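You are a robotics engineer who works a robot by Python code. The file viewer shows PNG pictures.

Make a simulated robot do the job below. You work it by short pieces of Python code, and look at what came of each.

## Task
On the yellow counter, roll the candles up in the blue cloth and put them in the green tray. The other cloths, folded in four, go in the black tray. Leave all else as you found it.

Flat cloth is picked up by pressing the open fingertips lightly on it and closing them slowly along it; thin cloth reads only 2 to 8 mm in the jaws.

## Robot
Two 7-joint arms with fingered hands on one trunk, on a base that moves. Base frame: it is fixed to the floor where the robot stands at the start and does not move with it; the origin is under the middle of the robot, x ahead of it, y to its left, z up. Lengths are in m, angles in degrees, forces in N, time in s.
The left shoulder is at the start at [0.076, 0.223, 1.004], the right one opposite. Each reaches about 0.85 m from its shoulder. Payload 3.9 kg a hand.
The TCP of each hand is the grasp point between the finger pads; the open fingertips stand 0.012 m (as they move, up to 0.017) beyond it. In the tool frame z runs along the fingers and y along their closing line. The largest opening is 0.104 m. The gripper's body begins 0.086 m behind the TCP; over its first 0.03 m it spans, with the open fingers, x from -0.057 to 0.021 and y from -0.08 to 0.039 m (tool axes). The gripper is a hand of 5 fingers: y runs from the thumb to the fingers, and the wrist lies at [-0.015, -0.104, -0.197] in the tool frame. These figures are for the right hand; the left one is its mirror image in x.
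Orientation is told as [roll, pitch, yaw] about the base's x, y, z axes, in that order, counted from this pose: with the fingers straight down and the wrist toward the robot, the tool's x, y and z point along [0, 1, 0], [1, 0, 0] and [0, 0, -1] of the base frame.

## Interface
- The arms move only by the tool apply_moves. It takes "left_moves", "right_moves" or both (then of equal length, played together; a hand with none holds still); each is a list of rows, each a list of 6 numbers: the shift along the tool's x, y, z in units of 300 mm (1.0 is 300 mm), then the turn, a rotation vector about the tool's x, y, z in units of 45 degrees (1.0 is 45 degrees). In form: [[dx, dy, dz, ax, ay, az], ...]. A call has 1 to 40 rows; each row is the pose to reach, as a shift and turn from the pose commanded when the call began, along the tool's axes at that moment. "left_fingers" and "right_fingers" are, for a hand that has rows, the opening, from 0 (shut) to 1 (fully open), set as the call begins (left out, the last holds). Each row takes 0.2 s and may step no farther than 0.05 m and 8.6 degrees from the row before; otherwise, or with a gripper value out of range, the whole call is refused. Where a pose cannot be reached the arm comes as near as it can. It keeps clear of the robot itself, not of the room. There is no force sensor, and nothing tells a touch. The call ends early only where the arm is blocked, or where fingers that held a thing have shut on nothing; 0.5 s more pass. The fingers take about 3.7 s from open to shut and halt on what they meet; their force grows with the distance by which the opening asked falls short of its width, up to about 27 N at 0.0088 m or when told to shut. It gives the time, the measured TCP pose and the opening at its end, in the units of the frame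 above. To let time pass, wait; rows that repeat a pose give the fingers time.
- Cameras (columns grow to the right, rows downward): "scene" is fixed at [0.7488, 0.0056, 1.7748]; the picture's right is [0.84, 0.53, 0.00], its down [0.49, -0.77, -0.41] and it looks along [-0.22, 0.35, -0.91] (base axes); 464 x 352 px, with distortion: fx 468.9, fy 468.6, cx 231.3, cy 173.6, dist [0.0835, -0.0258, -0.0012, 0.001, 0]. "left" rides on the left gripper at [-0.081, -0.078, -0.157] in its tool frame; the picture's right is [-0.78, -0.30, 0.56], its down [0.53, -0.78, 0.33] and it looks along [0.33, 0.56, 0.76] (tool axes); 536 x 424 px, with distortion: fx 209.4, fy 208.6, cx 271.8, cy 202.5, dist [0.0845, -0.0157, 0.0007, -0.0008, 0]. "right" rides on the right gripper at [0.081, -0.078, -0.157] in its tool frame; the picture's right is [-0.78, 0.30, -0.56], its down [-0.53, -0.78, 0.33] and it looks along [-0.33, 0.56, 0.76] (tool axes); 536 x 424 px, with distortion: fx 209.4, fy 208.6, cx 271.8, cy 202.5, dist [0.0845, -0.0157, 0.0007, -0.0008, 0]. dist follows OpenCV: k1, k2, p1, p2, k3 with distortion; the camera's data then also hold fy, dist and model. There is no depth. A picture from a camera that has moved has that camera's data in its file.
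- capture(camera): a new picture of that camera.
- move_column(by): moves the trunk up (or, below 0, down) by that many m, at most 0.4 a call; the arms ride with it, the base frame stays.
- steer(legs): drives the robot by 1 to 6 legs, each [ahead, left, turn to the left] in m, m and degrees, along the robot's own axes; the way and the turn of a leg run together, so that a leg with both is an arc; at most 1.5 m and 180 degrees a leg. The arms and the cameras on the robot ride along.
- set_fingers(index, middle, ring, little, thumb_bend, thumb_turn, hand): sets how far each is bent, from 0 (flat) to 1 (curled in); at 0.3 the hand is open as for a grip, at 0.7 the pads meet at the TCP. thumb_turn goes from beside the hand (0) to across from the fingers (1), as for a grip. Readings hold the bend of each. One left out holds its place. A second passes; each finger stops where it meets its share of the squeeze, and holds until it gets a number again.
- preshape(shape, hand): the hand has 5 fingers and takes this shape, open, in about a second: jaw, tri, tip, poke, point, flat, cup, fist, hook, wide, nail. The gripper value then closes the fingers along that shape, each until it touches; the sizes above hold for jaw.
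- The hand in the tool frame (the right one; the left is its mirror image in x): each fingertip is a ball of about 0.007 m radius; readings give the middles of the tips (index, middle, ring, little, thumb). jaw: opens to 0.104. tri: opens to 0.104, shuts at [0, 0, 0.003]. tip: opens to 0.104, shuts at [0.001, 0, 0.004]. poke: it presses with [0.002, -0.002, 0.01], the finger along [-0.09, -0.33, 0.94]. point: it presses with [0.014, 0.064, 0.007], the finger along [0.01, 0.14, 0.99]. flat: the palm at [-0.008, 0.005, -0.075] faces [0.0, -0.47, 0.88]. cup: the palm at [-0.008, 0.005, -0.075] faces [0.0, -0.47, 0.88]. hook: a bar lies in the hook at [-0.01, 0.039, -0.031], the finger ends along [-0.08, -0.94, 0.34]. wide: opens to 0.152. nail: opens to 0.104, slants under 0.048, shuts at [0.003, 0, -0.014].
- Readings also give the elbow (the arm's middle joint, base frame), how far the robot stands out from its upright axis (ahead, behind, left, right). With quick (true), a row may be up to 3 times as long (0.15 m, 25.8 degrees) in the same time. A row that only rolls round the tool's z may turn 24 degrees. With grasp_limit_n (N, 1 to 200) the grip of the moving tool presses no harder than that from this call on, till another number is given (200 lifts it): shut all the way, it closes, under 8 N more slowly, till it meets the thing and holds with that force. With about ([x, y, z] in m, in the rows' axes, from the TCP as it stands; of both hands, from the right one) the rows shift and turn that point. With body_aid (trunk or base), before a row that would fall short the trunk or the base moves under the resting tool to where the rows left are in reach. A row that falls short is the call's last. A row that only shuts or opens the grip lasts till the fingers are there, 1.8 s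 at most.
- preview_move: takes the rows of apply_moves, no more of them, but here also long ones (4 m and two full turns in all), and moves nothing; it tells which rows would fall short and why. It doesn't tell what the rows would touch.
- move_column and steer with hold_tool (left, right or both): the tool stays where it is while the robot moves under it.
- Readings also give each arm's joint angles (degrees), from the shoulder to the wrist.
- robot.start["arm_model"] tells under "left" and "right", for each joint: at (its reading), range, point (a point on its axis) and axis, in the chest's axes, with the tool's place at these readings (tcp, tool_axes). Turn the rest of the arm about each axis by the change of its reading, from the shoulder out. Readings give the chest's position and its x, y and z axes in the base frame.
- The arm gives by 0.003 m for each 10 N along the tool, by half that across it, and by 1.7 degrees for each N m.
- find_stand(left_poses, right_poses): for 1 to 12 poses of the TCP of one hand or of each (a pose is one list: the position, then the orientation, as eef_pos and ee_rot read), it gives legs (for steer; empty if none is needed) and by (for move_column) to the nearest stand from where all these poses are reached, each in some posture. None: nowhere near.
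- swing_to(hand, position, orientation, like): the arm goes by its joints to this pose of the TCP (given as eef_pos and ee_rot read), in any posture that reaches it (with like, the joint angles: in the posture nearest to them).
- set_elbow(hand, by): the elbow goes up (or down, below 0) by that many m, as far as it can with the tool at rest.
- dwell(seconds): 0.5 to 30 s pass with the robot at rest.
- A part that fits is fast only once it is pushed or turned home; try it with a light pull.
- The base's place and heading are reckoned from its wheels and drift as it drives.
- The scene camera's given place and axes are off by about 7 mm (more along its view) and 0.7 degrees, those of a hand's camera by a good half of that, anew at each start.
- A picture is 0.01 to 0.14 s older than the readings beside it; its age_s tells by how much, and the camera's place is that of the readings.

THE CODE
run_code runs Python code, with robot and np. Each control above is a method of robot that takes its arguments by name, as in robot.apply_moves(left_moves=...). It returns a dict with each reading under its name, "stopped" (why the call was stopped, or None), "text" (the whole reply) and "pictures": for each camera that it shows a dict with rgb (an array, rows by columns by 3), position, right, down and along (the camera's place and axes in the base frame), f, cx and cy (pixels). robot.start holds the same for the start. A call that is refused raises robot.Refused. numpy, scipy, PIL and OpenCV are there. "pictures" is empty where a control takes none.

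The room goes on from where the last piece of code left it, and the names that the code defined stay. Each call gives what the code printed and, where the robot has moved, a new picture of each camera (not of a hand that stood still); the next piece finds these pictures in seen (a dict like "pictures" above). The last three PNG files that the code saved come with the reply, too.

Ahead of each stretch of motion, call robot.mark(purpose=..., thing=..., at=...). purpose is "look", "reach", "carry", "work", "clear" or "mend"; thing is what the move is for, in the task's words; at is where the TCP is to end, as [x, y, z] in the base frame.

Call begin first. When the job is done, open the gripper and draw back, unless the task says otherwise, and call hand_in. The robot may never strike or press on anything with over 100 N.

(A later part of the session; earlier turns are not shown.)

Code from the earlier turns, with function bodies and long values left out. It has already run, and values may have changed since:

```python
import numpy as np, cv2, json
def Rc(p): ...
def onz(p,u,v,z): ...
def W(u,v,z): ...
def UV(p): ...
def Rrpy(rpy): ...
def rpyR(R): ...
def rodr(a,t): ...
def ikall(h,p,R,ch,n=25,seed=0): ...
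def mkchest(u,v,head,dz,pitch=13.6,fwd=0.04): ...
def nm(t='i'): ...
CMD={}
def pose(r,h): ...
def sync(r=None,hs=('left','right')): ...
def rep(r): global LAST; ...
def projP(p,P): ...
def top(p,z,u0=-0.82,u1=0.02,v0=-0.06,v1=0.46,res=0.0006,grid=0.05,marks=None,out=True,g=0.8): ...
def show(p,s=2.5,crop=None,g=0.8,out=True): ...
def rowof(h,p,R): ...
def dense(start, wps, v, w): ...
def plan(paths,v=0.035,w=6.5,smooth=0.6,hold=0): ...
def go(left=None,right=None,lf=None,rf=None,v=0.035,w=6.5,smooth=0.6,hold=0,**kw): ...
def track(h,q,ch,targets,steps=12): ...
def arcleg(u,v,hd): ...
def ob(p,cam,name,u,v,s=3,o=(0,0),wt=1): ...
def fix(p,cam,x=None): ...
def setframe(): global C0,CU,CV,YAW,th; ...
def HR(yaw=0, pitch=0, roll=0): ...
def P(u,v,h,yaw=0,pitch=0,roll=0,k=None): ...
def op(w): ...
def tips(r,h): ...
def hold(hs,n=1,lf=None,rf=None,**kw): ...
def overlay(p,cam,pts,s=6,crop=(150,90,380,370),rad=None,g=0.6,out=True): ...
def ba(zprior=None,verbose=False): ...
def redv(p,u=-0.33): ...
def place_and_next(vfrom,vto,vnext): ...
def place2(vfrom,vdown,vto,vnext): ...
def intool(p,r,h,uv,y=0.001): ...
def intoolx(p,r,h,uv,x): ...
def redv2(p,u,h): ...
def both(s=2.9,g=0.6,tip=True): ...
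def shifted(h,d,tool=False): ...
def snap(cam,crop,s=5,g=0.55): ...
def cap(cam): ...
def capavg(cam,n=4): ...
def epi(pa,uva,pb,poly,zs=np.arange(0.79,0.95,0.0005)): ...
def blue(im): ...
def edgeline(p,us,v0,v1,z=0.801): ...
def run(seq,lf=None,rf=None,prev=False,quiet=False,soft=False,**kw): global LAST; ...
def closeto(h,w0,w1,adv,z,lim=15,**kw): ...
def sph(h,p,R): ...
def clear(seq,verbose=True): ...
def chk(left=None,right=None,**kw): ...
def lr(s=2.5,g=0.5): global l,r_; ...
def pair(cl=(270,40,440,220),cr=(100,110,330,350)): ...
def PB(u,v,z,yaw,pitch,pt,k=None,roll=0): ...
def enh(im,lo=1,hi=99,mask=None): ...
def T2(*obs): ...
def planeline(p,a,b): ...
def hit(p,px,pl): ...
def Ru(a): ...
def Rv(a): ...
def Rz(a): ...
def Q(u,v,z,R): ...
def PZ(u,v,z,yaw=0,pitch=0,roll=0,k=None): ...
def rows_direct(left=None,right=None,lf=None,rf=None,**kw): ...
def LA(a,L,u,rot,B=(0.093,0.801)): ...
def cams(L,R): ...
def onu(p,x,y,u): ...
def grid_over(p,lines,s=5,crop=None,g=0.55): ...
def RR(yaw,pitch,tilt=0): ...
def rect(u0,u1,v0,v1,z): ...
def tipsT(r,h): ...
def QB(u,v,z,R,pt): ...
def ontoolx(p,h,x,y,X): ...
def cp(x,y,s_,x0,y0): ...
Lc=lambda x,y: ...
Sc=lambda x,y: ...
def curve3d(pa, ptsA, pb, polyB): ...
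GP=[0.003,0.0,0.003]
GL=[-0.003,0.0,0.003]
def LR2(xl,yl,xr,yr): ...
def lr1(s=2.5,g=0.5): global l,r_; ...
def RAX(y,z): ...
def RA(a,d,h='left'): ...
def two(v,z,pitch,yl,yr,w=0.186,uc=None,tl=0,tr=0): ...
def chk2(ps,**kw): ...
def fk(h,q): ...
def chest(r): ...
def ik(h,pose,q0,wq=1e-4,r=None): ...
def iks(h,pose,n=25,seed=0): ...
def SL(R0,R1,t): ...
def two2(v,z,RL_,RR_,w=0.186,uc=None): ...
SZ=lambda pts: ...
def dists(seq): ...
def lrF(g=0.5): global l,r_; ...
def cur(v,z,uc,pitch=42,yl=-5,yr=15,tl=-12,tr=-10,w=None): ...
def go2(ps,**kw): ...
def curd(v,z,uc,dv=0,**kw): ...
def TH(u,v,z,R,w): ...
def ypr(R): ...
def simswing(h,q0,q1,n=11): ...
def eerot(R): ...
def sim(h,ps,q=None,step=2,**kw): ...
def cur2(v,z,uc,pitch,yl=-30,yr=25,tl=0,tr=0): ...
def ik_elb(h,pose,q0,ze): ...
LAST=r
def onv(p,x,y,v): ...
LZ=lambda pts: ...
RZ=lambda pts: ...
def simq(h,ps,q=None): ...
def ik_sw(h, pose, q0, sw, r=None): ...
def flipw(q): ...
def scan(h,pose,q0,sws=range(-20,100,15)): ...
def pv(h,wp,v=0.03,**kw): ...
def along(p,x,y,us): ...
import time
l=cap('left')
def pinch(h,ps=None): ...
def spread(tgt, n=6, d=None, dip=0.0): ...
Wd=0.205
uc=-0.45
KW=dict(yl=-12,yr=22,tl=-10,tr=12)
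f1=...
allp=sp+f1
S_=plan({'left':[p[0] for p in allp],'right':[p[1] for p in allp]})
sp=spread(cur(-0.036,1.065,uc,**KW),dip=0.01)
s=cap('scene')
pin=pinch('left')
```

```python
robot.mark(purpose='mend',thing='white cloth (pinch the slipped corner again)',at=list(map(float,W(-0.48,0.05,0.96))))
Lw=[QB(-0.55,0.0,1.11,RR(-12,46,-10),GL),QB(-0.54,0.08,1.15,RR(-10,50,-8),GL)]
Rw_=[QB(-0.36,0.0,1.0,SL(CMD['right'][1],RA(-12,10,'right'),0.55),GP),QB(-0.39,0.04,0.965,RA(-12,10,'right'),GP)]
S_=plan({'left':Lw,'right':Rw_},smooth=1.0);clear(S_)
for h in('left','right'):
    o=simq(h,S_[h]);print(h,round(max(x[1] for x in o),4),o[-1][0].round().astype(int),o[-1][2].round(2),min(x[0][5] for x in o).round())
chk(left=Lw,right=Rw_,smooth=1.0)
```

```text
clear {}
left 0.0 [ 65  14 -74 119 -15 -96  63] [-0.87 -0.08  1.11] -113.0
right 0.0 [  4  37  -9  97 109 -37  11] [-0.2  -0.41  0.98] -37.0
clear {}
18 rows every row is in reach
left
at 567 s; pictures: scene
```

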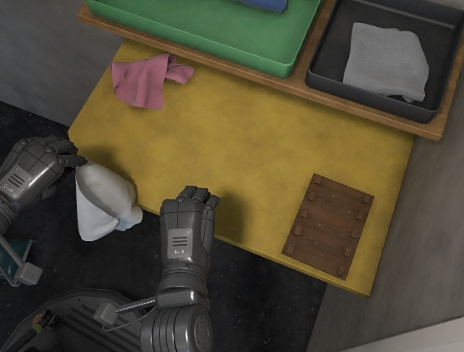

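```python
r=go(left=Lw,right=Rw_,smooth=1.0,rf=op(0.032),soft=True)
time.sleep(3)
lrF(0.8)
s=cap('scene');show(s,6,(60,90,220,230),1.0)
```

```text
t 571.7 stopped None
  left uvz [-0.5437  0.0771  1.1533] rot [11.2, -48.1, 82.9] w 0.0 elb [-0.87 -0.09  1.09] q [62, 12, -71, 120, -18, -96, 60]
  right uvz [-0.3877  0.0378  0.9617] rot [79.8, -0.3, 89.7] w 0.0325 elb [-0.19 -0.41  0.99] q [3, 40, -11, 97, 113, -34, 8]
at 574 s; pictures: scene, right, left, i301.png, im302.png
```

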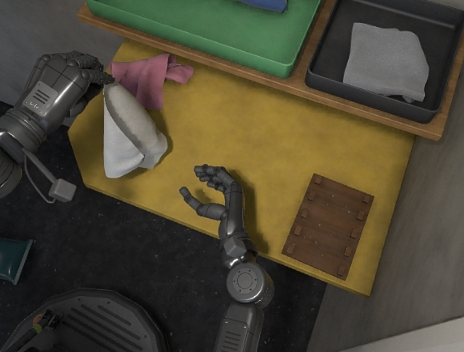

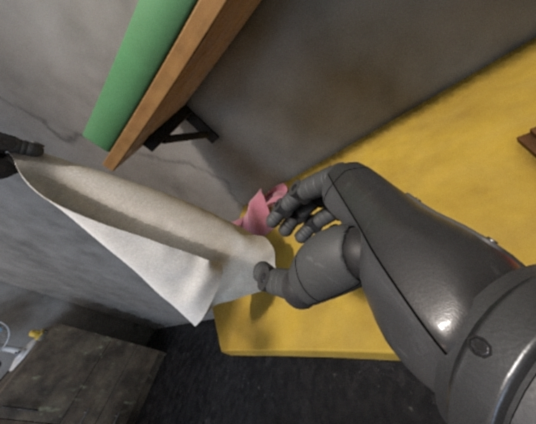

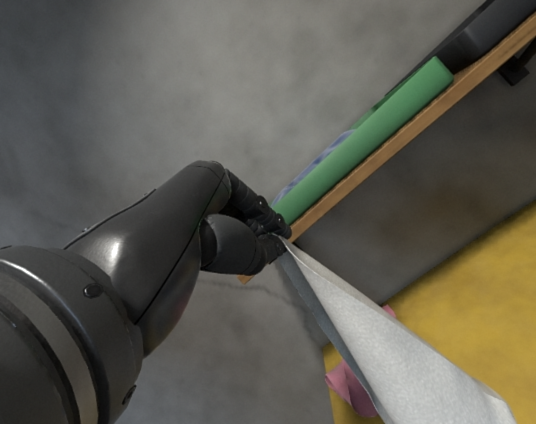

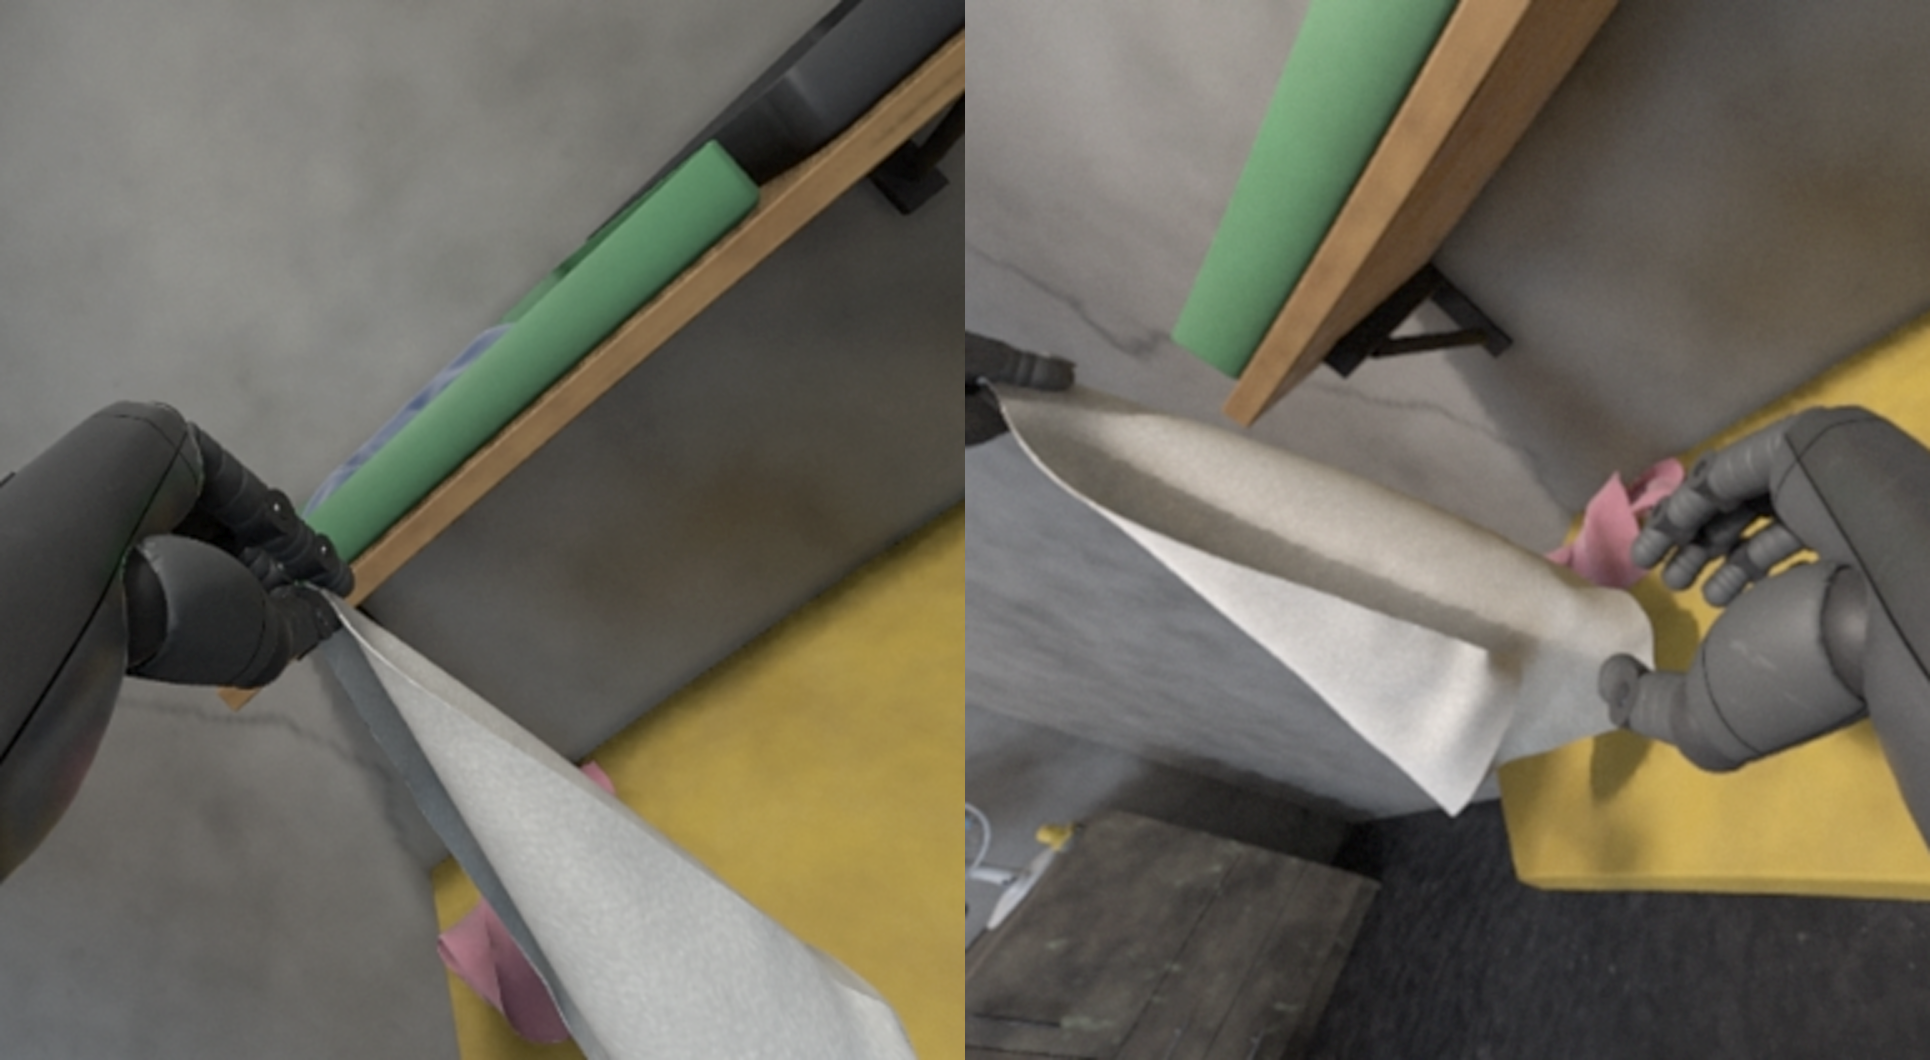

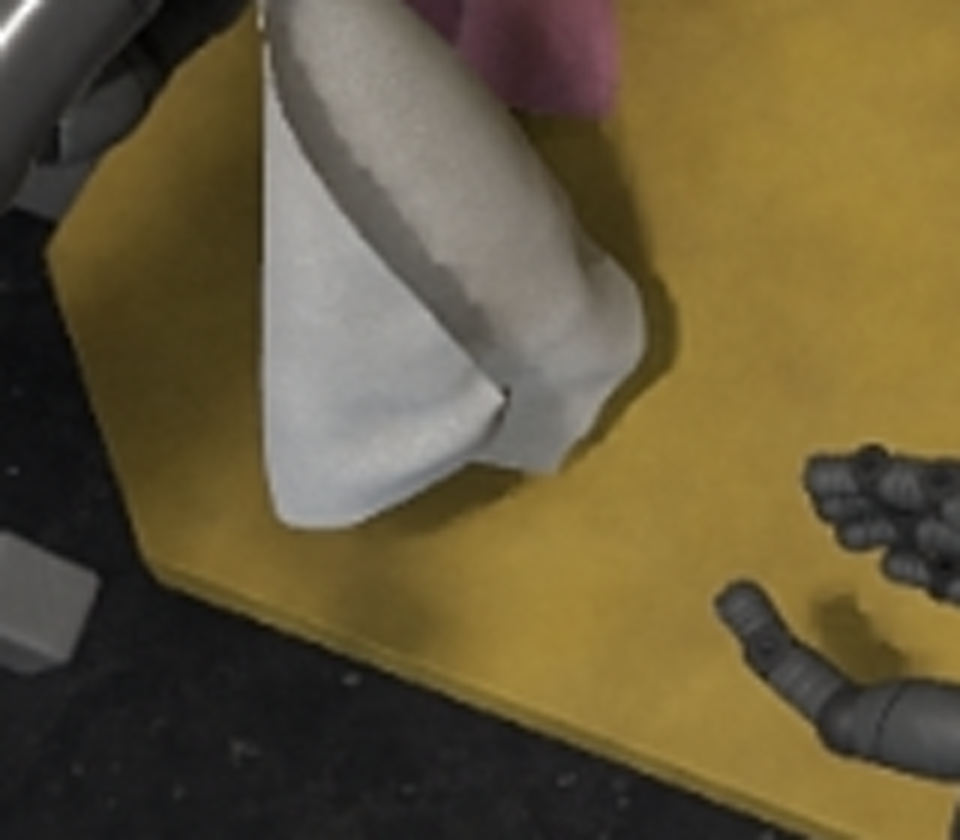

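```python
r_=capavg('right',3);s=capavg('scene',3)
im=show(r_,10,(160,220,260,335),1.6)
show(s,14,(110,130,170,185),1.4)
pin=pinch('left')
X=T2((r_,*cp(1487-965,650,2.5,0,0)),(s,*cp(503,398,6,60,90)));print(X,np.linalg.norm(X[0]-pin))
X=T2((r_,*cp(1453-965,815,2.5,0,0)),(s,*cp(290,522,6,60,90)));print(X,np.linalg.norm(X[0]-pin))
```

```text
(array([-0.5007,  0.0506,  0.9604]), [0.001, 0.001]) 0.19584945749222782
(array([-0.5641, -0.0009,  0.9129]), [0.001, 0.001]) 0.25167842577384325
at 574 s; pictures: im303.png, im304.png
```

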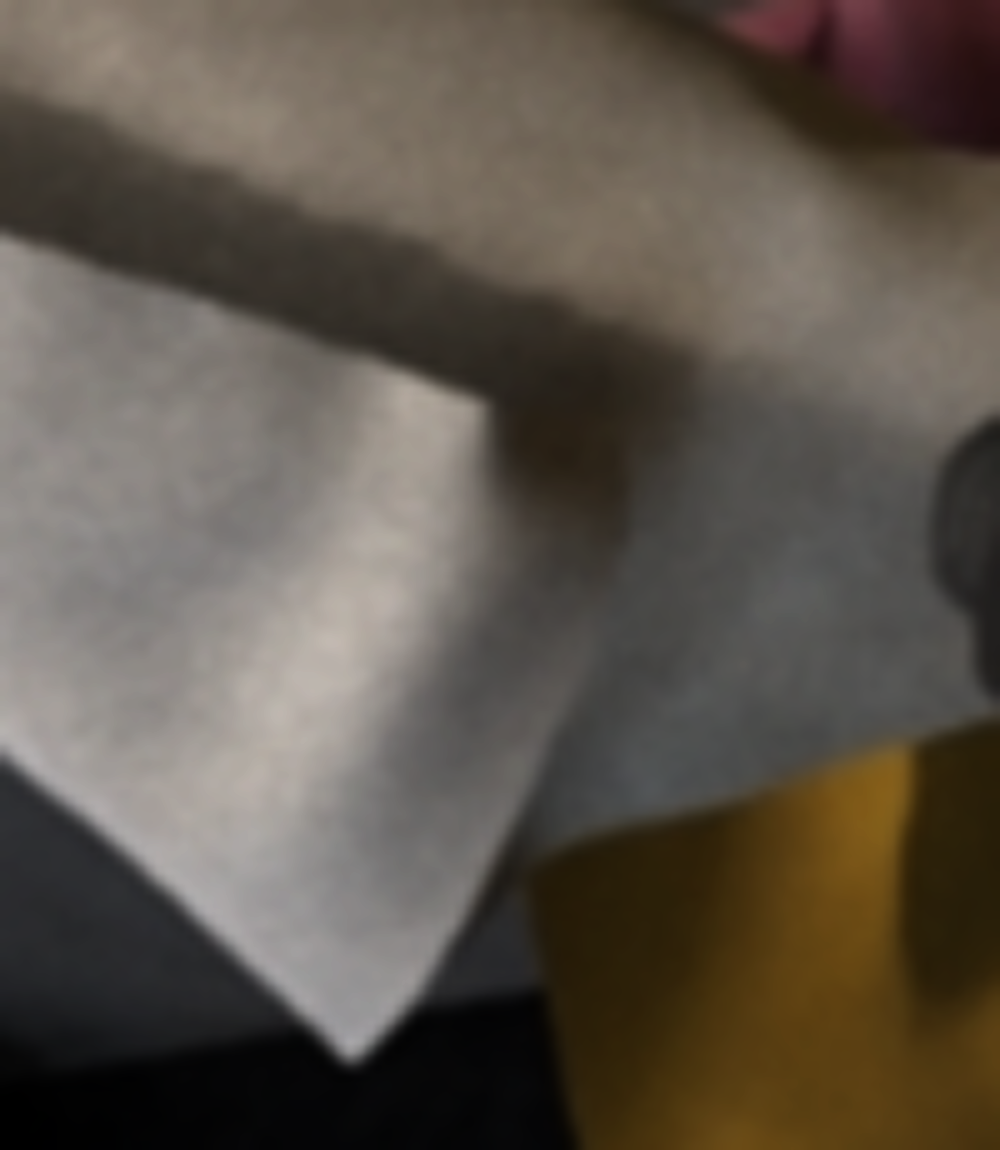

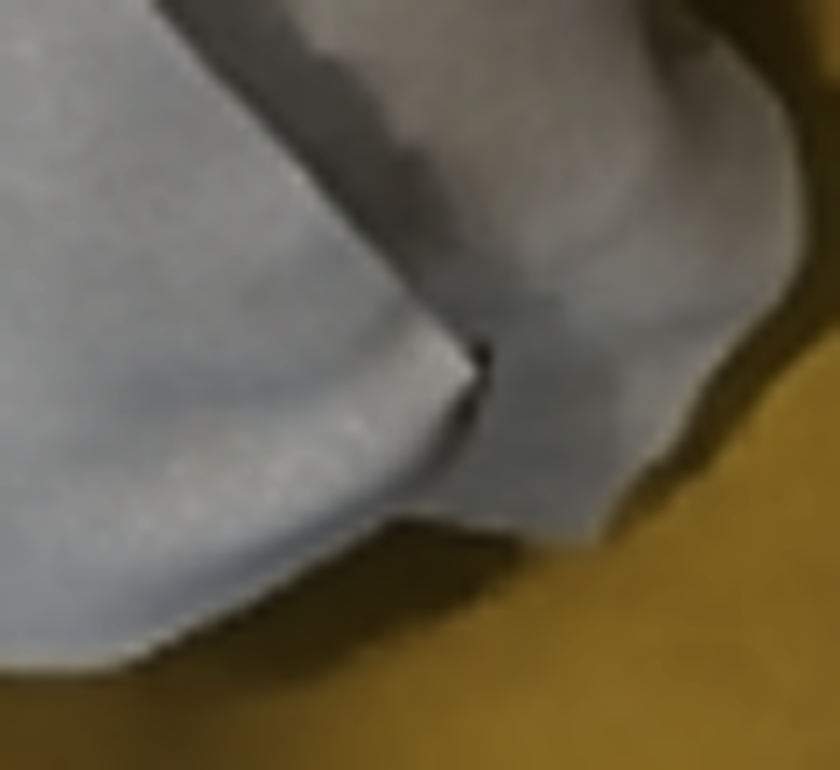

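```python
for pr_ in[(690,360),(640,380),(620,440),(560,380)]:
    print(pr_,T2((r_,*cp(*pr_,10,160,220)),(s,*cp(484,345,14,110,130))))
print('bend',T2((r_,*cp(488,405,10,160,220)),(s,*cp(478,372,14,110,130))))
print('hem',curve3d(r_,[cp(x,y,10,160,220) for x,y in[(370,355),(200,295),(0,232)]],s,[cp(x,y,14,110,130) for x,y in[(478,372),(400,280),(290,160),(160,0)]])and'')
print('bottom',curve3d(r_,[cp(x,y,10,160,220) for x,y in[(630,480),(610,590),(560,730),(480,890)]],s,[cp(x,y,14,110,130) for x,y in[(484,345),(478,410),(440,475),(380,525),(250,600),(120,665)]])and'')
show(r_,14,(195,245,245,295),0.7)
```

```text
(690, 360) (array([-0.511 ,  0.0703,  0.9294]), [0.0054, 0.0054])
(640, 380) (array([-0.5092,  0.0654,  0.9367]), [0.0032, 0.0032])
(620, 440) (array([-0.5109,  0.0619,  0.9355]), [0.0009, 0.0009])
(560, 380) (array([-0.5046,  0.0588,  0.9503]), [0.0017, 0.0017])
bend (array([-0.5   ,  0.05  ,  0.9605]), [0.0007, 0.0007])
[196.5 255. ] (array([-0.53  ,  0.0641,  0.965 ]), 0.0)
[179.5 249. ] (array([-0.5344,  0.0625,  0.9875]), 0.0)
[159.5 242.7] (array([-0.5294,  0.0555,  1.0136]), 0.0)
hem 
[222.5 267.5] (array([-0.5083,  0.0556,  0.9335]), 0.0)
[220.5 278.5] (array([-0.5102,  0.0425,  0.9299]), 0.0001)
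[215.5 292.5] (array([-0.5212,  0.0288,  0.9239]), 0.0)
[207.5 308.5] (array([-0.5357,  0.0131,  0.9191]), 0.0)
bottom
at 574 s; pictures: im305.png
```

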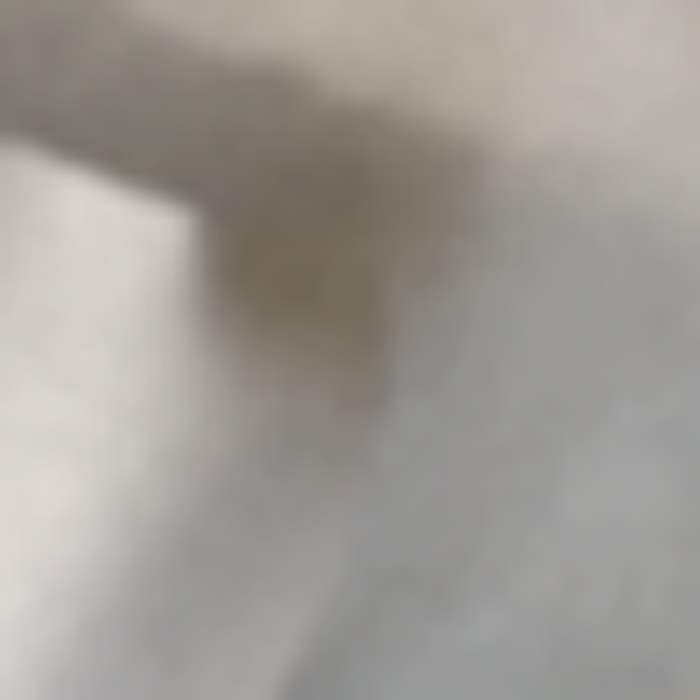

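```python
RRr=RA(15,6,'right')
Lw=[QB(-0.53,0.08,1.15,RR(-44,50,-6),GL)]
Rw_=[QB(-0.455,0.064,0.948,RRr,GP)]
S_=plan({'left':Lw,'right':Rw_},smooth=1.0,w=5);clear(S_)
for h in('left','right'):
    o=simq(h,S_[h]);print(h,round(max(x[1] for x in o),4),o[-1][0].round().astype(int),o[-1][2].round(2),min(x[0][5] for x in o).round())
r=go(left=Lw,right=Rw_,smooth=1.0,w=5,soft=True)
time.sleep(3)
r_=cap('right');s=cap('scene');l=cap('left')
show(r_,6,(130,170,330,340),1.1)
show(s,9,(90,110,200,200),1.1)
```

```text
clear {}
left 0.0 [ 64  33 -66 120  13 -49  54] [-0.98 -0.1   1.13] -93.0
right 0.0 [ 27  27 -22  66 120 -67  -6] [-0.24 -0.29  0.99] -67.0
t 577.2 stopped None
  left uvz [-0.5338  0.0791  1.1526] rot [6.2, -45.8, 52.8] w 0.0 elb [-0.98 -0.1   1.12] q [64, 32, -65, 121, 12, -50, 53]
  right uvz [-0.4532  0.0638  0.9444] rot [83.8, 0.1, 116.3] w 0.0325 elb [-0.24 -0.29  0.99] q [26, 28, -21, 68, 119, -66, -5]
at 577 s; pictures: scene, right, left, im306.png, im307.png
```

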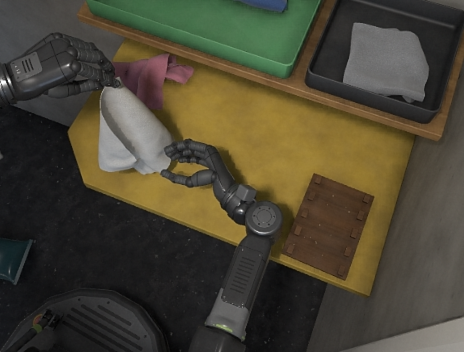

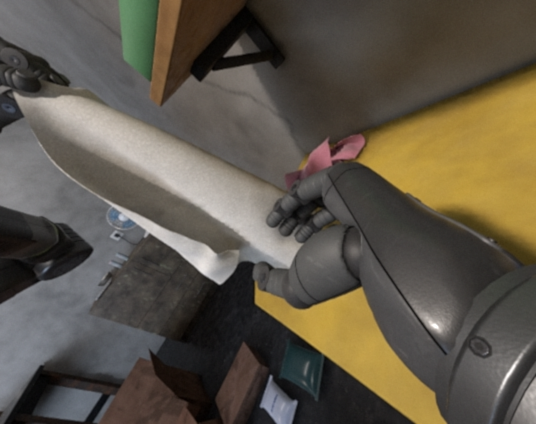

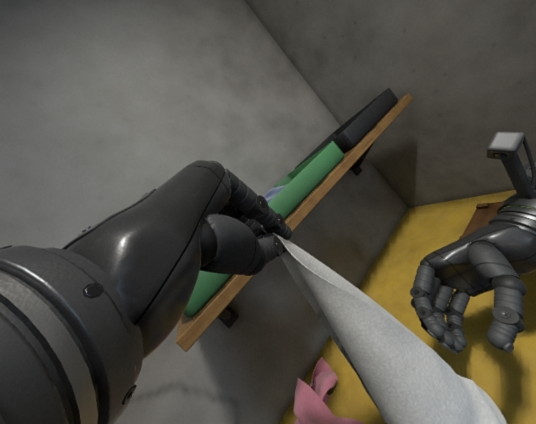

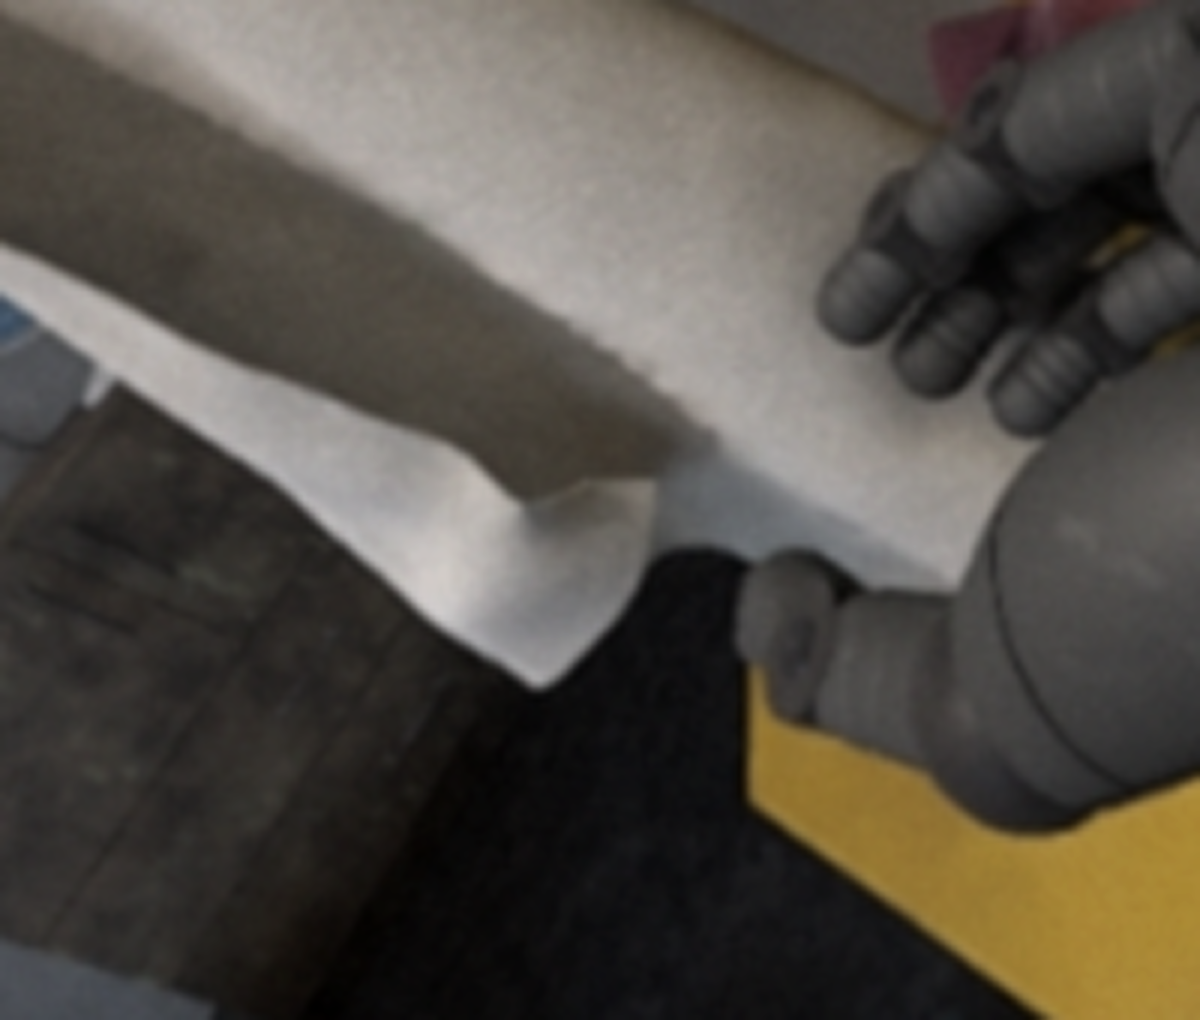

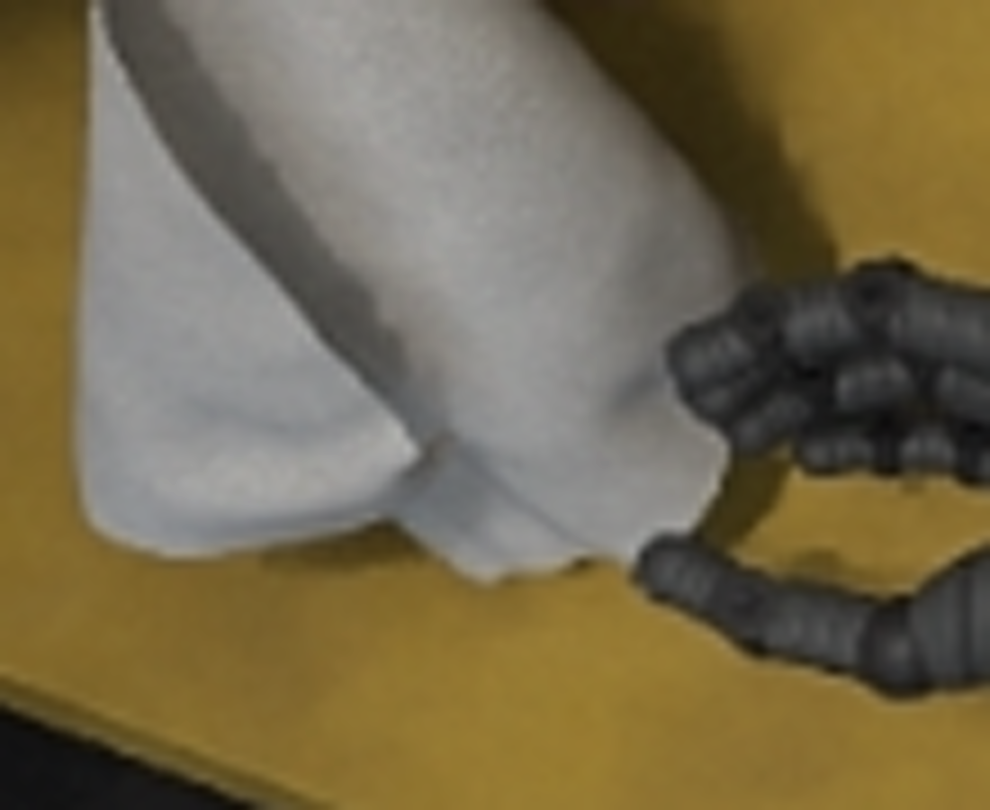

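```python
pin=pinch('left')
for n_,a_,b_ in[('bend',(525,503),(420,455)),('tip',(655,480),(445,435)),('hem',(460,447),(385,415)),('fold',(540,690),(100,535))]:
    X=T2((r_,*cp(*a_,6,130,170)),(s,*cp(*b_,9,90,110)));print(n_,X,np.linalg.norm(X[0]-pin).round(3))
print('shadow tip on body',T2((r_,*cp(718,440,6,130,170)),(s,*cp(402,350,9,90,110))))
print([UV(t).round(3) for t in tips(r,'right')])
```

```text
bend (array([-0.5081,  0.0347,  0.9649]), [0.0, 0.0]) 0.192
tip (array([-0.5136,  0.0492,  0.943 ]), [0.0002, 0.0002]) 0.21
hem (array([-0.5142,  0.0369,  0.9776]), [0.001, 0.001]) 0.178
fold (array([-0.5844,  0.0069,  0.9119]), [0.0029, 0.0029]) 0.255
shadow tip on body (array([-0.5384,  0.0682,  0.9246]), [0.0028, 0.0028])
[array([-0.463,  0.085,  0.95 ]), array([-0.462,  0.086,  0.934]), array([-0.456,  0.086,  0.916]), array([-0.444,  0.092,  0.904]), array([-0.451,  0.04 ,  0.944])]
at 577 s; pictures: none, as the robot has not moved
```

```python
RRr=RA(3,6,'right')
r=go(right=[QB(-0.485,0.046,0.951,RA(6,6,'right'),GP),QB(-0.524,0.043,0.951,RRr,GP)],rf=op(0.028),v=0.016,soft=True)
time.sleep(2)
r_=cap('right');s=cap('scene');l=cap('left')
show(r_,7,(190,170,350,320),0.9)
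show(s,9,(90,110,200,200),1.0)
print([UV(t).round(3) for t in tips(r,'right')])
```

```text
t 579.4 stopped None
  left uvz [-0.5341  0.0791  1.1526] rot [6.2, -45.8, 52.8] w 0.0 elb [-0.98 -0.1   1.12] q [64, 32, -65, 121, 12, -50, 53]
  right uvz [-0.5217  0.0421  0.9472] rot [84.1, 0.1, 104.6] w 0.0291 elb [-0.25 -0.35  0.96] q [14, 28, -24, 90, 111, -41, 5]
[array([-0.527,  0.062,  0.953]), array([-0.525,  0.064,  0.936]), array([-0.52 ,  0.064,  0.919]), array([-0.506,  0.066,  0.907]), array([-0.523,  0.02 ,  0.947])]
at 581 s; pictures: scene, right, im308.png, im309.png
```

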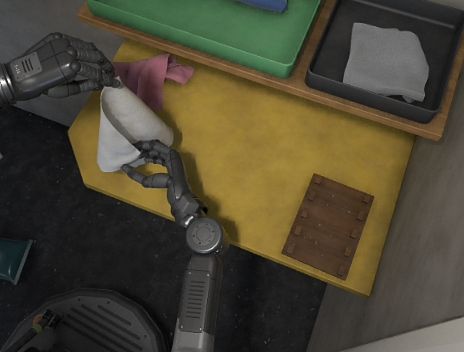

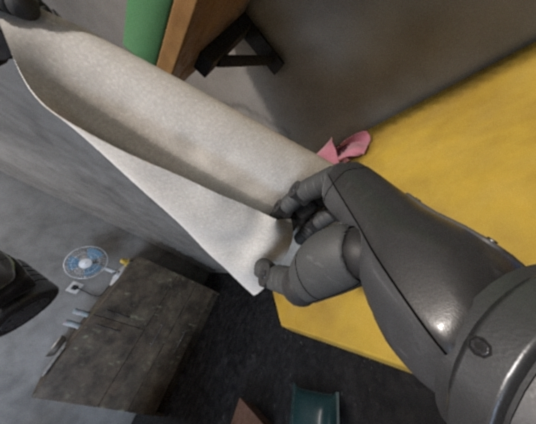

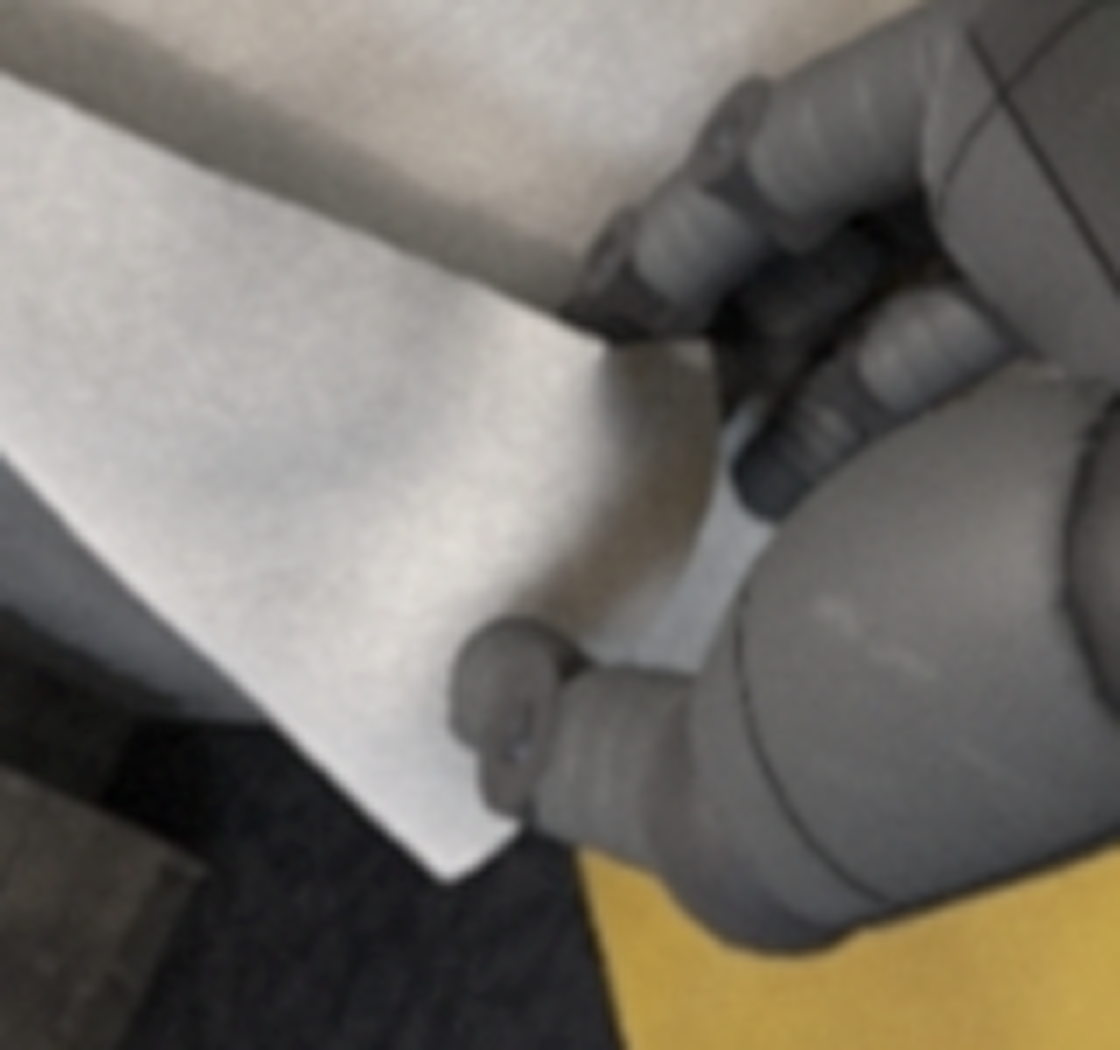

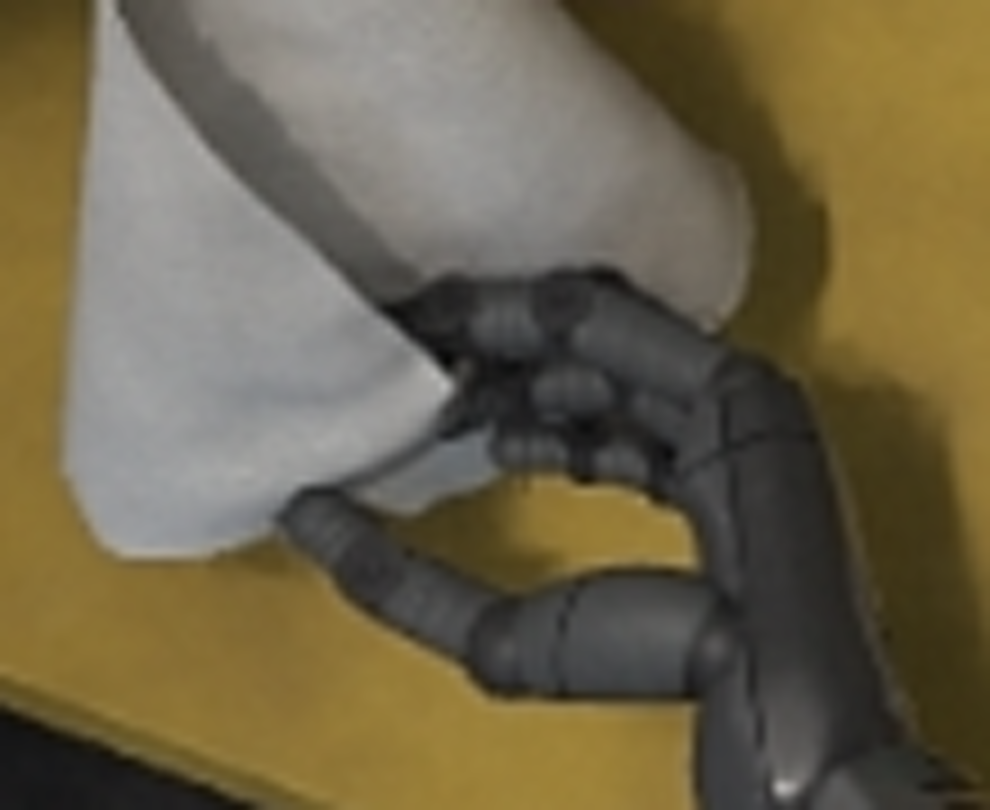

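```python
r=hold(['right'],6,rf=0,soft=True,grasp_limit_n=200)
r_=cap('right');s=cap('scene');l=cap('left')
show(r_,7,(190,170,350,320),0.9)
show(s,9,(90,110,200,200),1.0)
print([UV(t).round(3) for t in tips(r,'right')],np.linalg.norm(pinch('left')-pinch('right')))
show(r_,3,(0,0,330,330),0.9)
```

```text
t 583.5 stopped None
  left uvz [-0.5341  0.0791  1.1526] rot [6.2, -45.8, 52.8] w 0.0 elb [-0.98 -0.1   1.12] q [64, 32, -65, 121, 12, -50, 53]
  right uvz [-0.5216  0.0421  0.9473] rot [84.1, 0.1, 104.6] w 0.0 elb [-0.25 -0.35  0.96] q [14, 28, -24, 90, 111, -41, 5]
[array([-0.526,  0.046,  0.954]), array([-0.524,  0.04 ,  0.937]), array([-0.519,  0.042,  0.919]), array([-0.506,  0.045,  0.905]), array([-0.524,  0.036,  0.948])] 0.2024993827151085
at 584 s; pictures: scene, right, im310.png, im311.png, im312.png
```

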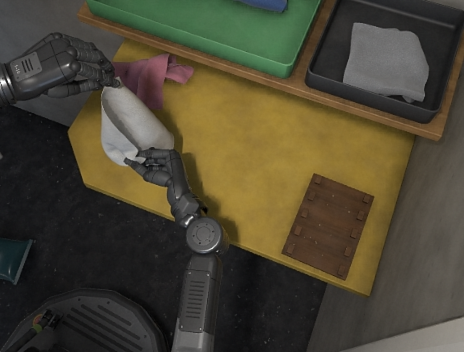

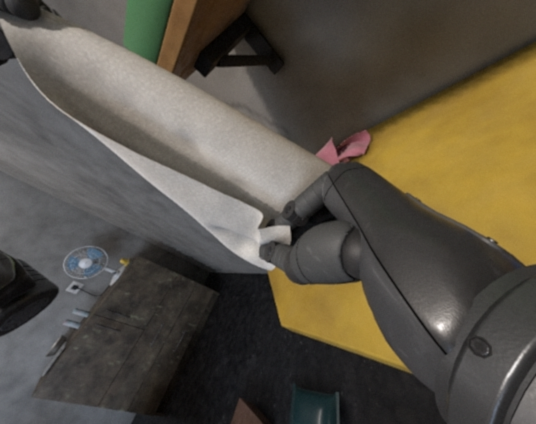

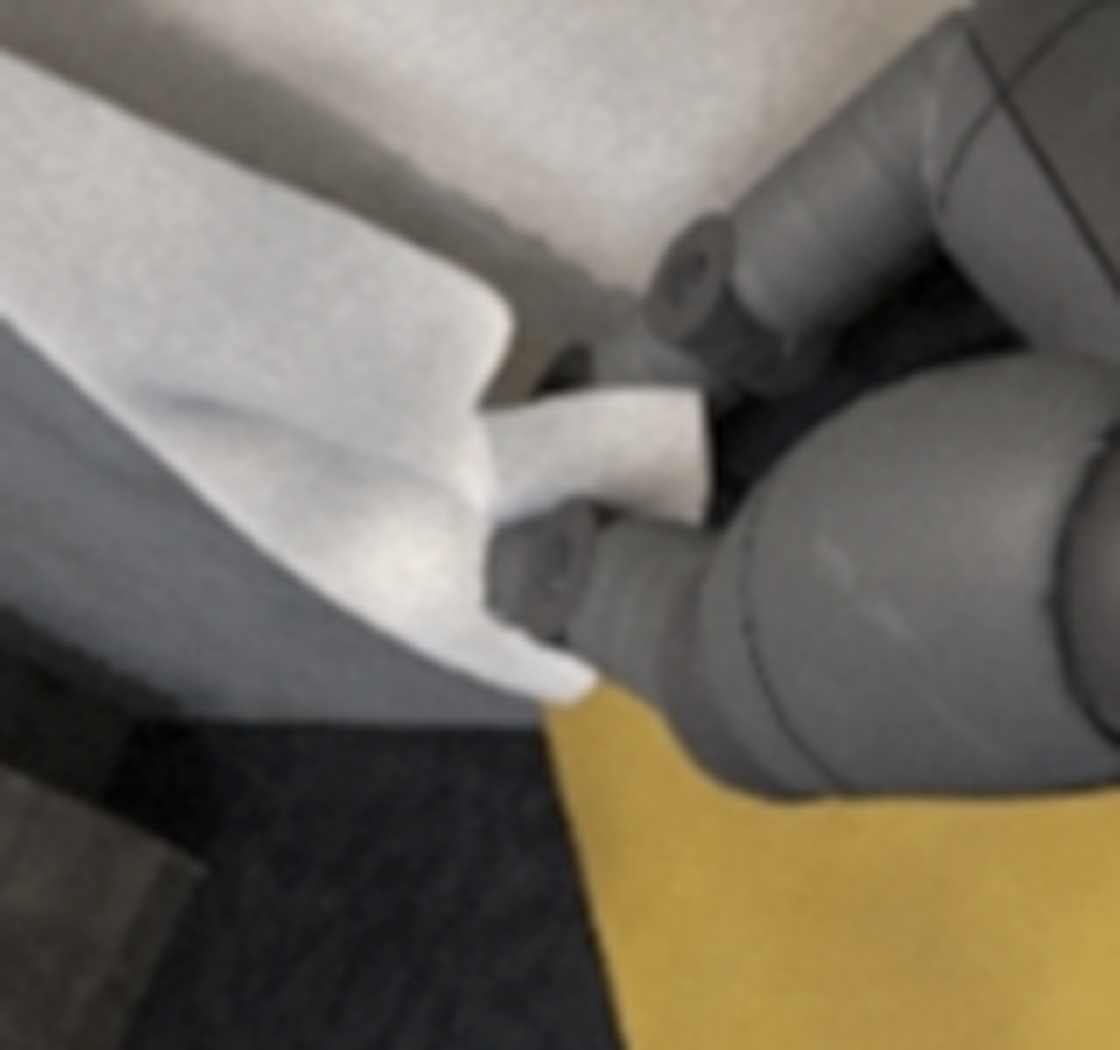

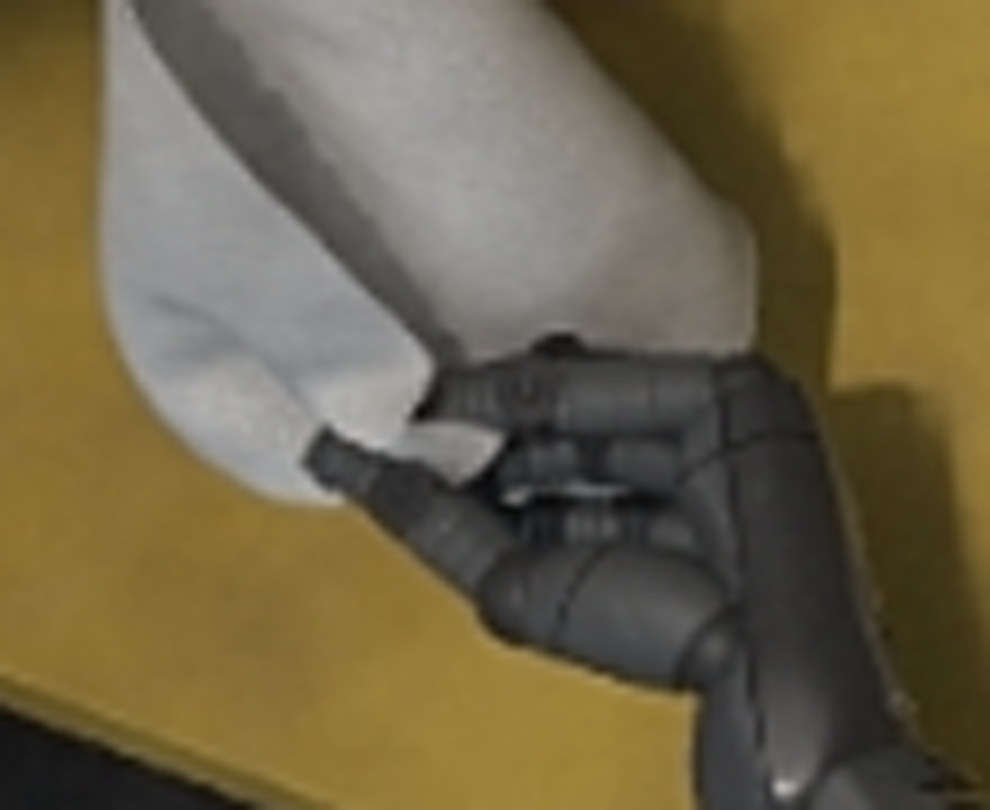

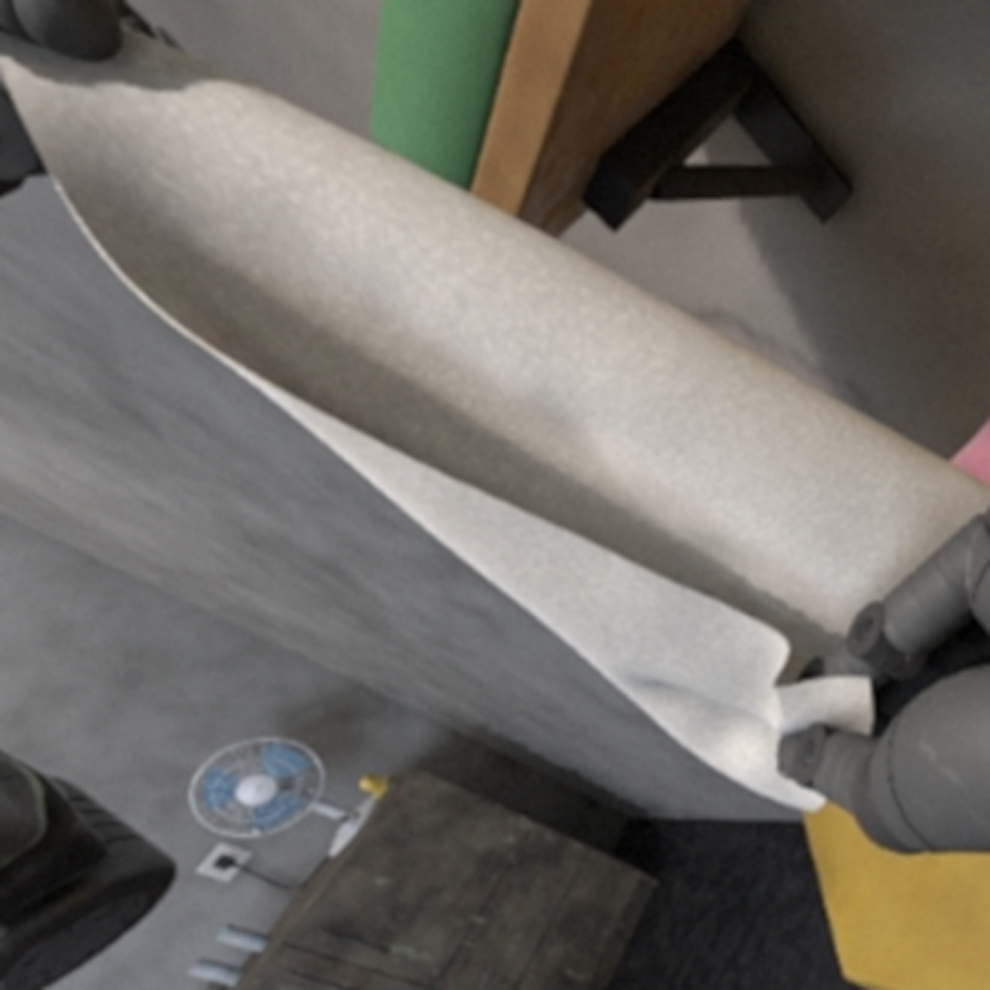

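```python
robot.mark(purpose='work',thing='white cloth (spread, first fold)',at=list(map(float,W(uc+0.1,-0.004,0.82))))
Wd=0.19;uc=-0.46
KW=dict(yl=-14,yr=18,tl=-8,tr=4)
sp=spread(cur(0.0,1.07,uc,pitch=44,**KW),dip=0.012)
S_=plan({'left':[p[0] for p in sp],'right':[p[1] for p in sp]});clear(S_);print(dists(S_))
for h in('left','right'):
    o=simq(h,S_[h]);print(h,round(max(x[1] for x in o),4),o[-1][0].round().astype(int),o[-1][2].round(2),[int(x[0][5]) for x in o])
chk(left=[p[0] for p in sp],right=[p[1] for p in sp])
```

```text
clear {}
[0.2, 0.196, 0.193, 0.19, 0.188, 0.186, 0.184, 0.183, 0.183, 0.183, 0.183, 0.184, 0.185, 0.186, 0.188, 0.19]
left 0.0 [  51   15  -79  130  -23 -101   61] [-0.88 -0.12  1.04] [-51, -54, -58, -62, -65, -69, -73, -76, -80, -83, -87, -90, -93, -96, -99, -101]
right 0.0 [ -4  50   0 137  32 -39  19] [-0.15 -0.44  1.03] [-39, -38, -35, -33, -31, -29, -28, -28, -29, -30, -32, -33, -35, -36, -38, -38]
clear {}
17 rows every row is in reach
left
at 584 s; pictures: scene
```

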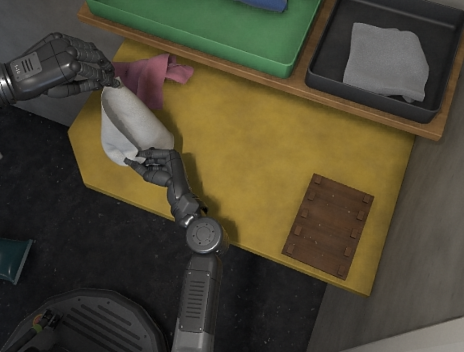

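```python
r=go2(sp,soft=True)
time.sleep(3)
lrF(0.8)
s=cap('scene');show(s,5,(40,100,260,280))
```

```text
t 588.7 stopped None
  left uvz [-0.5588 -0.0022  1.0738] rot [10.2, -41.8, 80.5] w 0.0 elb [-0.89 -0.12  1.04] q [51, 15, -79, 131, -24, -102, 61]
  right uvz [-0.3629 -0.0029  1.0708] rot [-5.2, -42.8, 123.0] w 0.0 elb [-0.15 -0.44  1.03] q [-5, 51, 0, 138, 30, -37, 22]
at 590 s; pictures: scene, right, left, i313.png, im314.png
```

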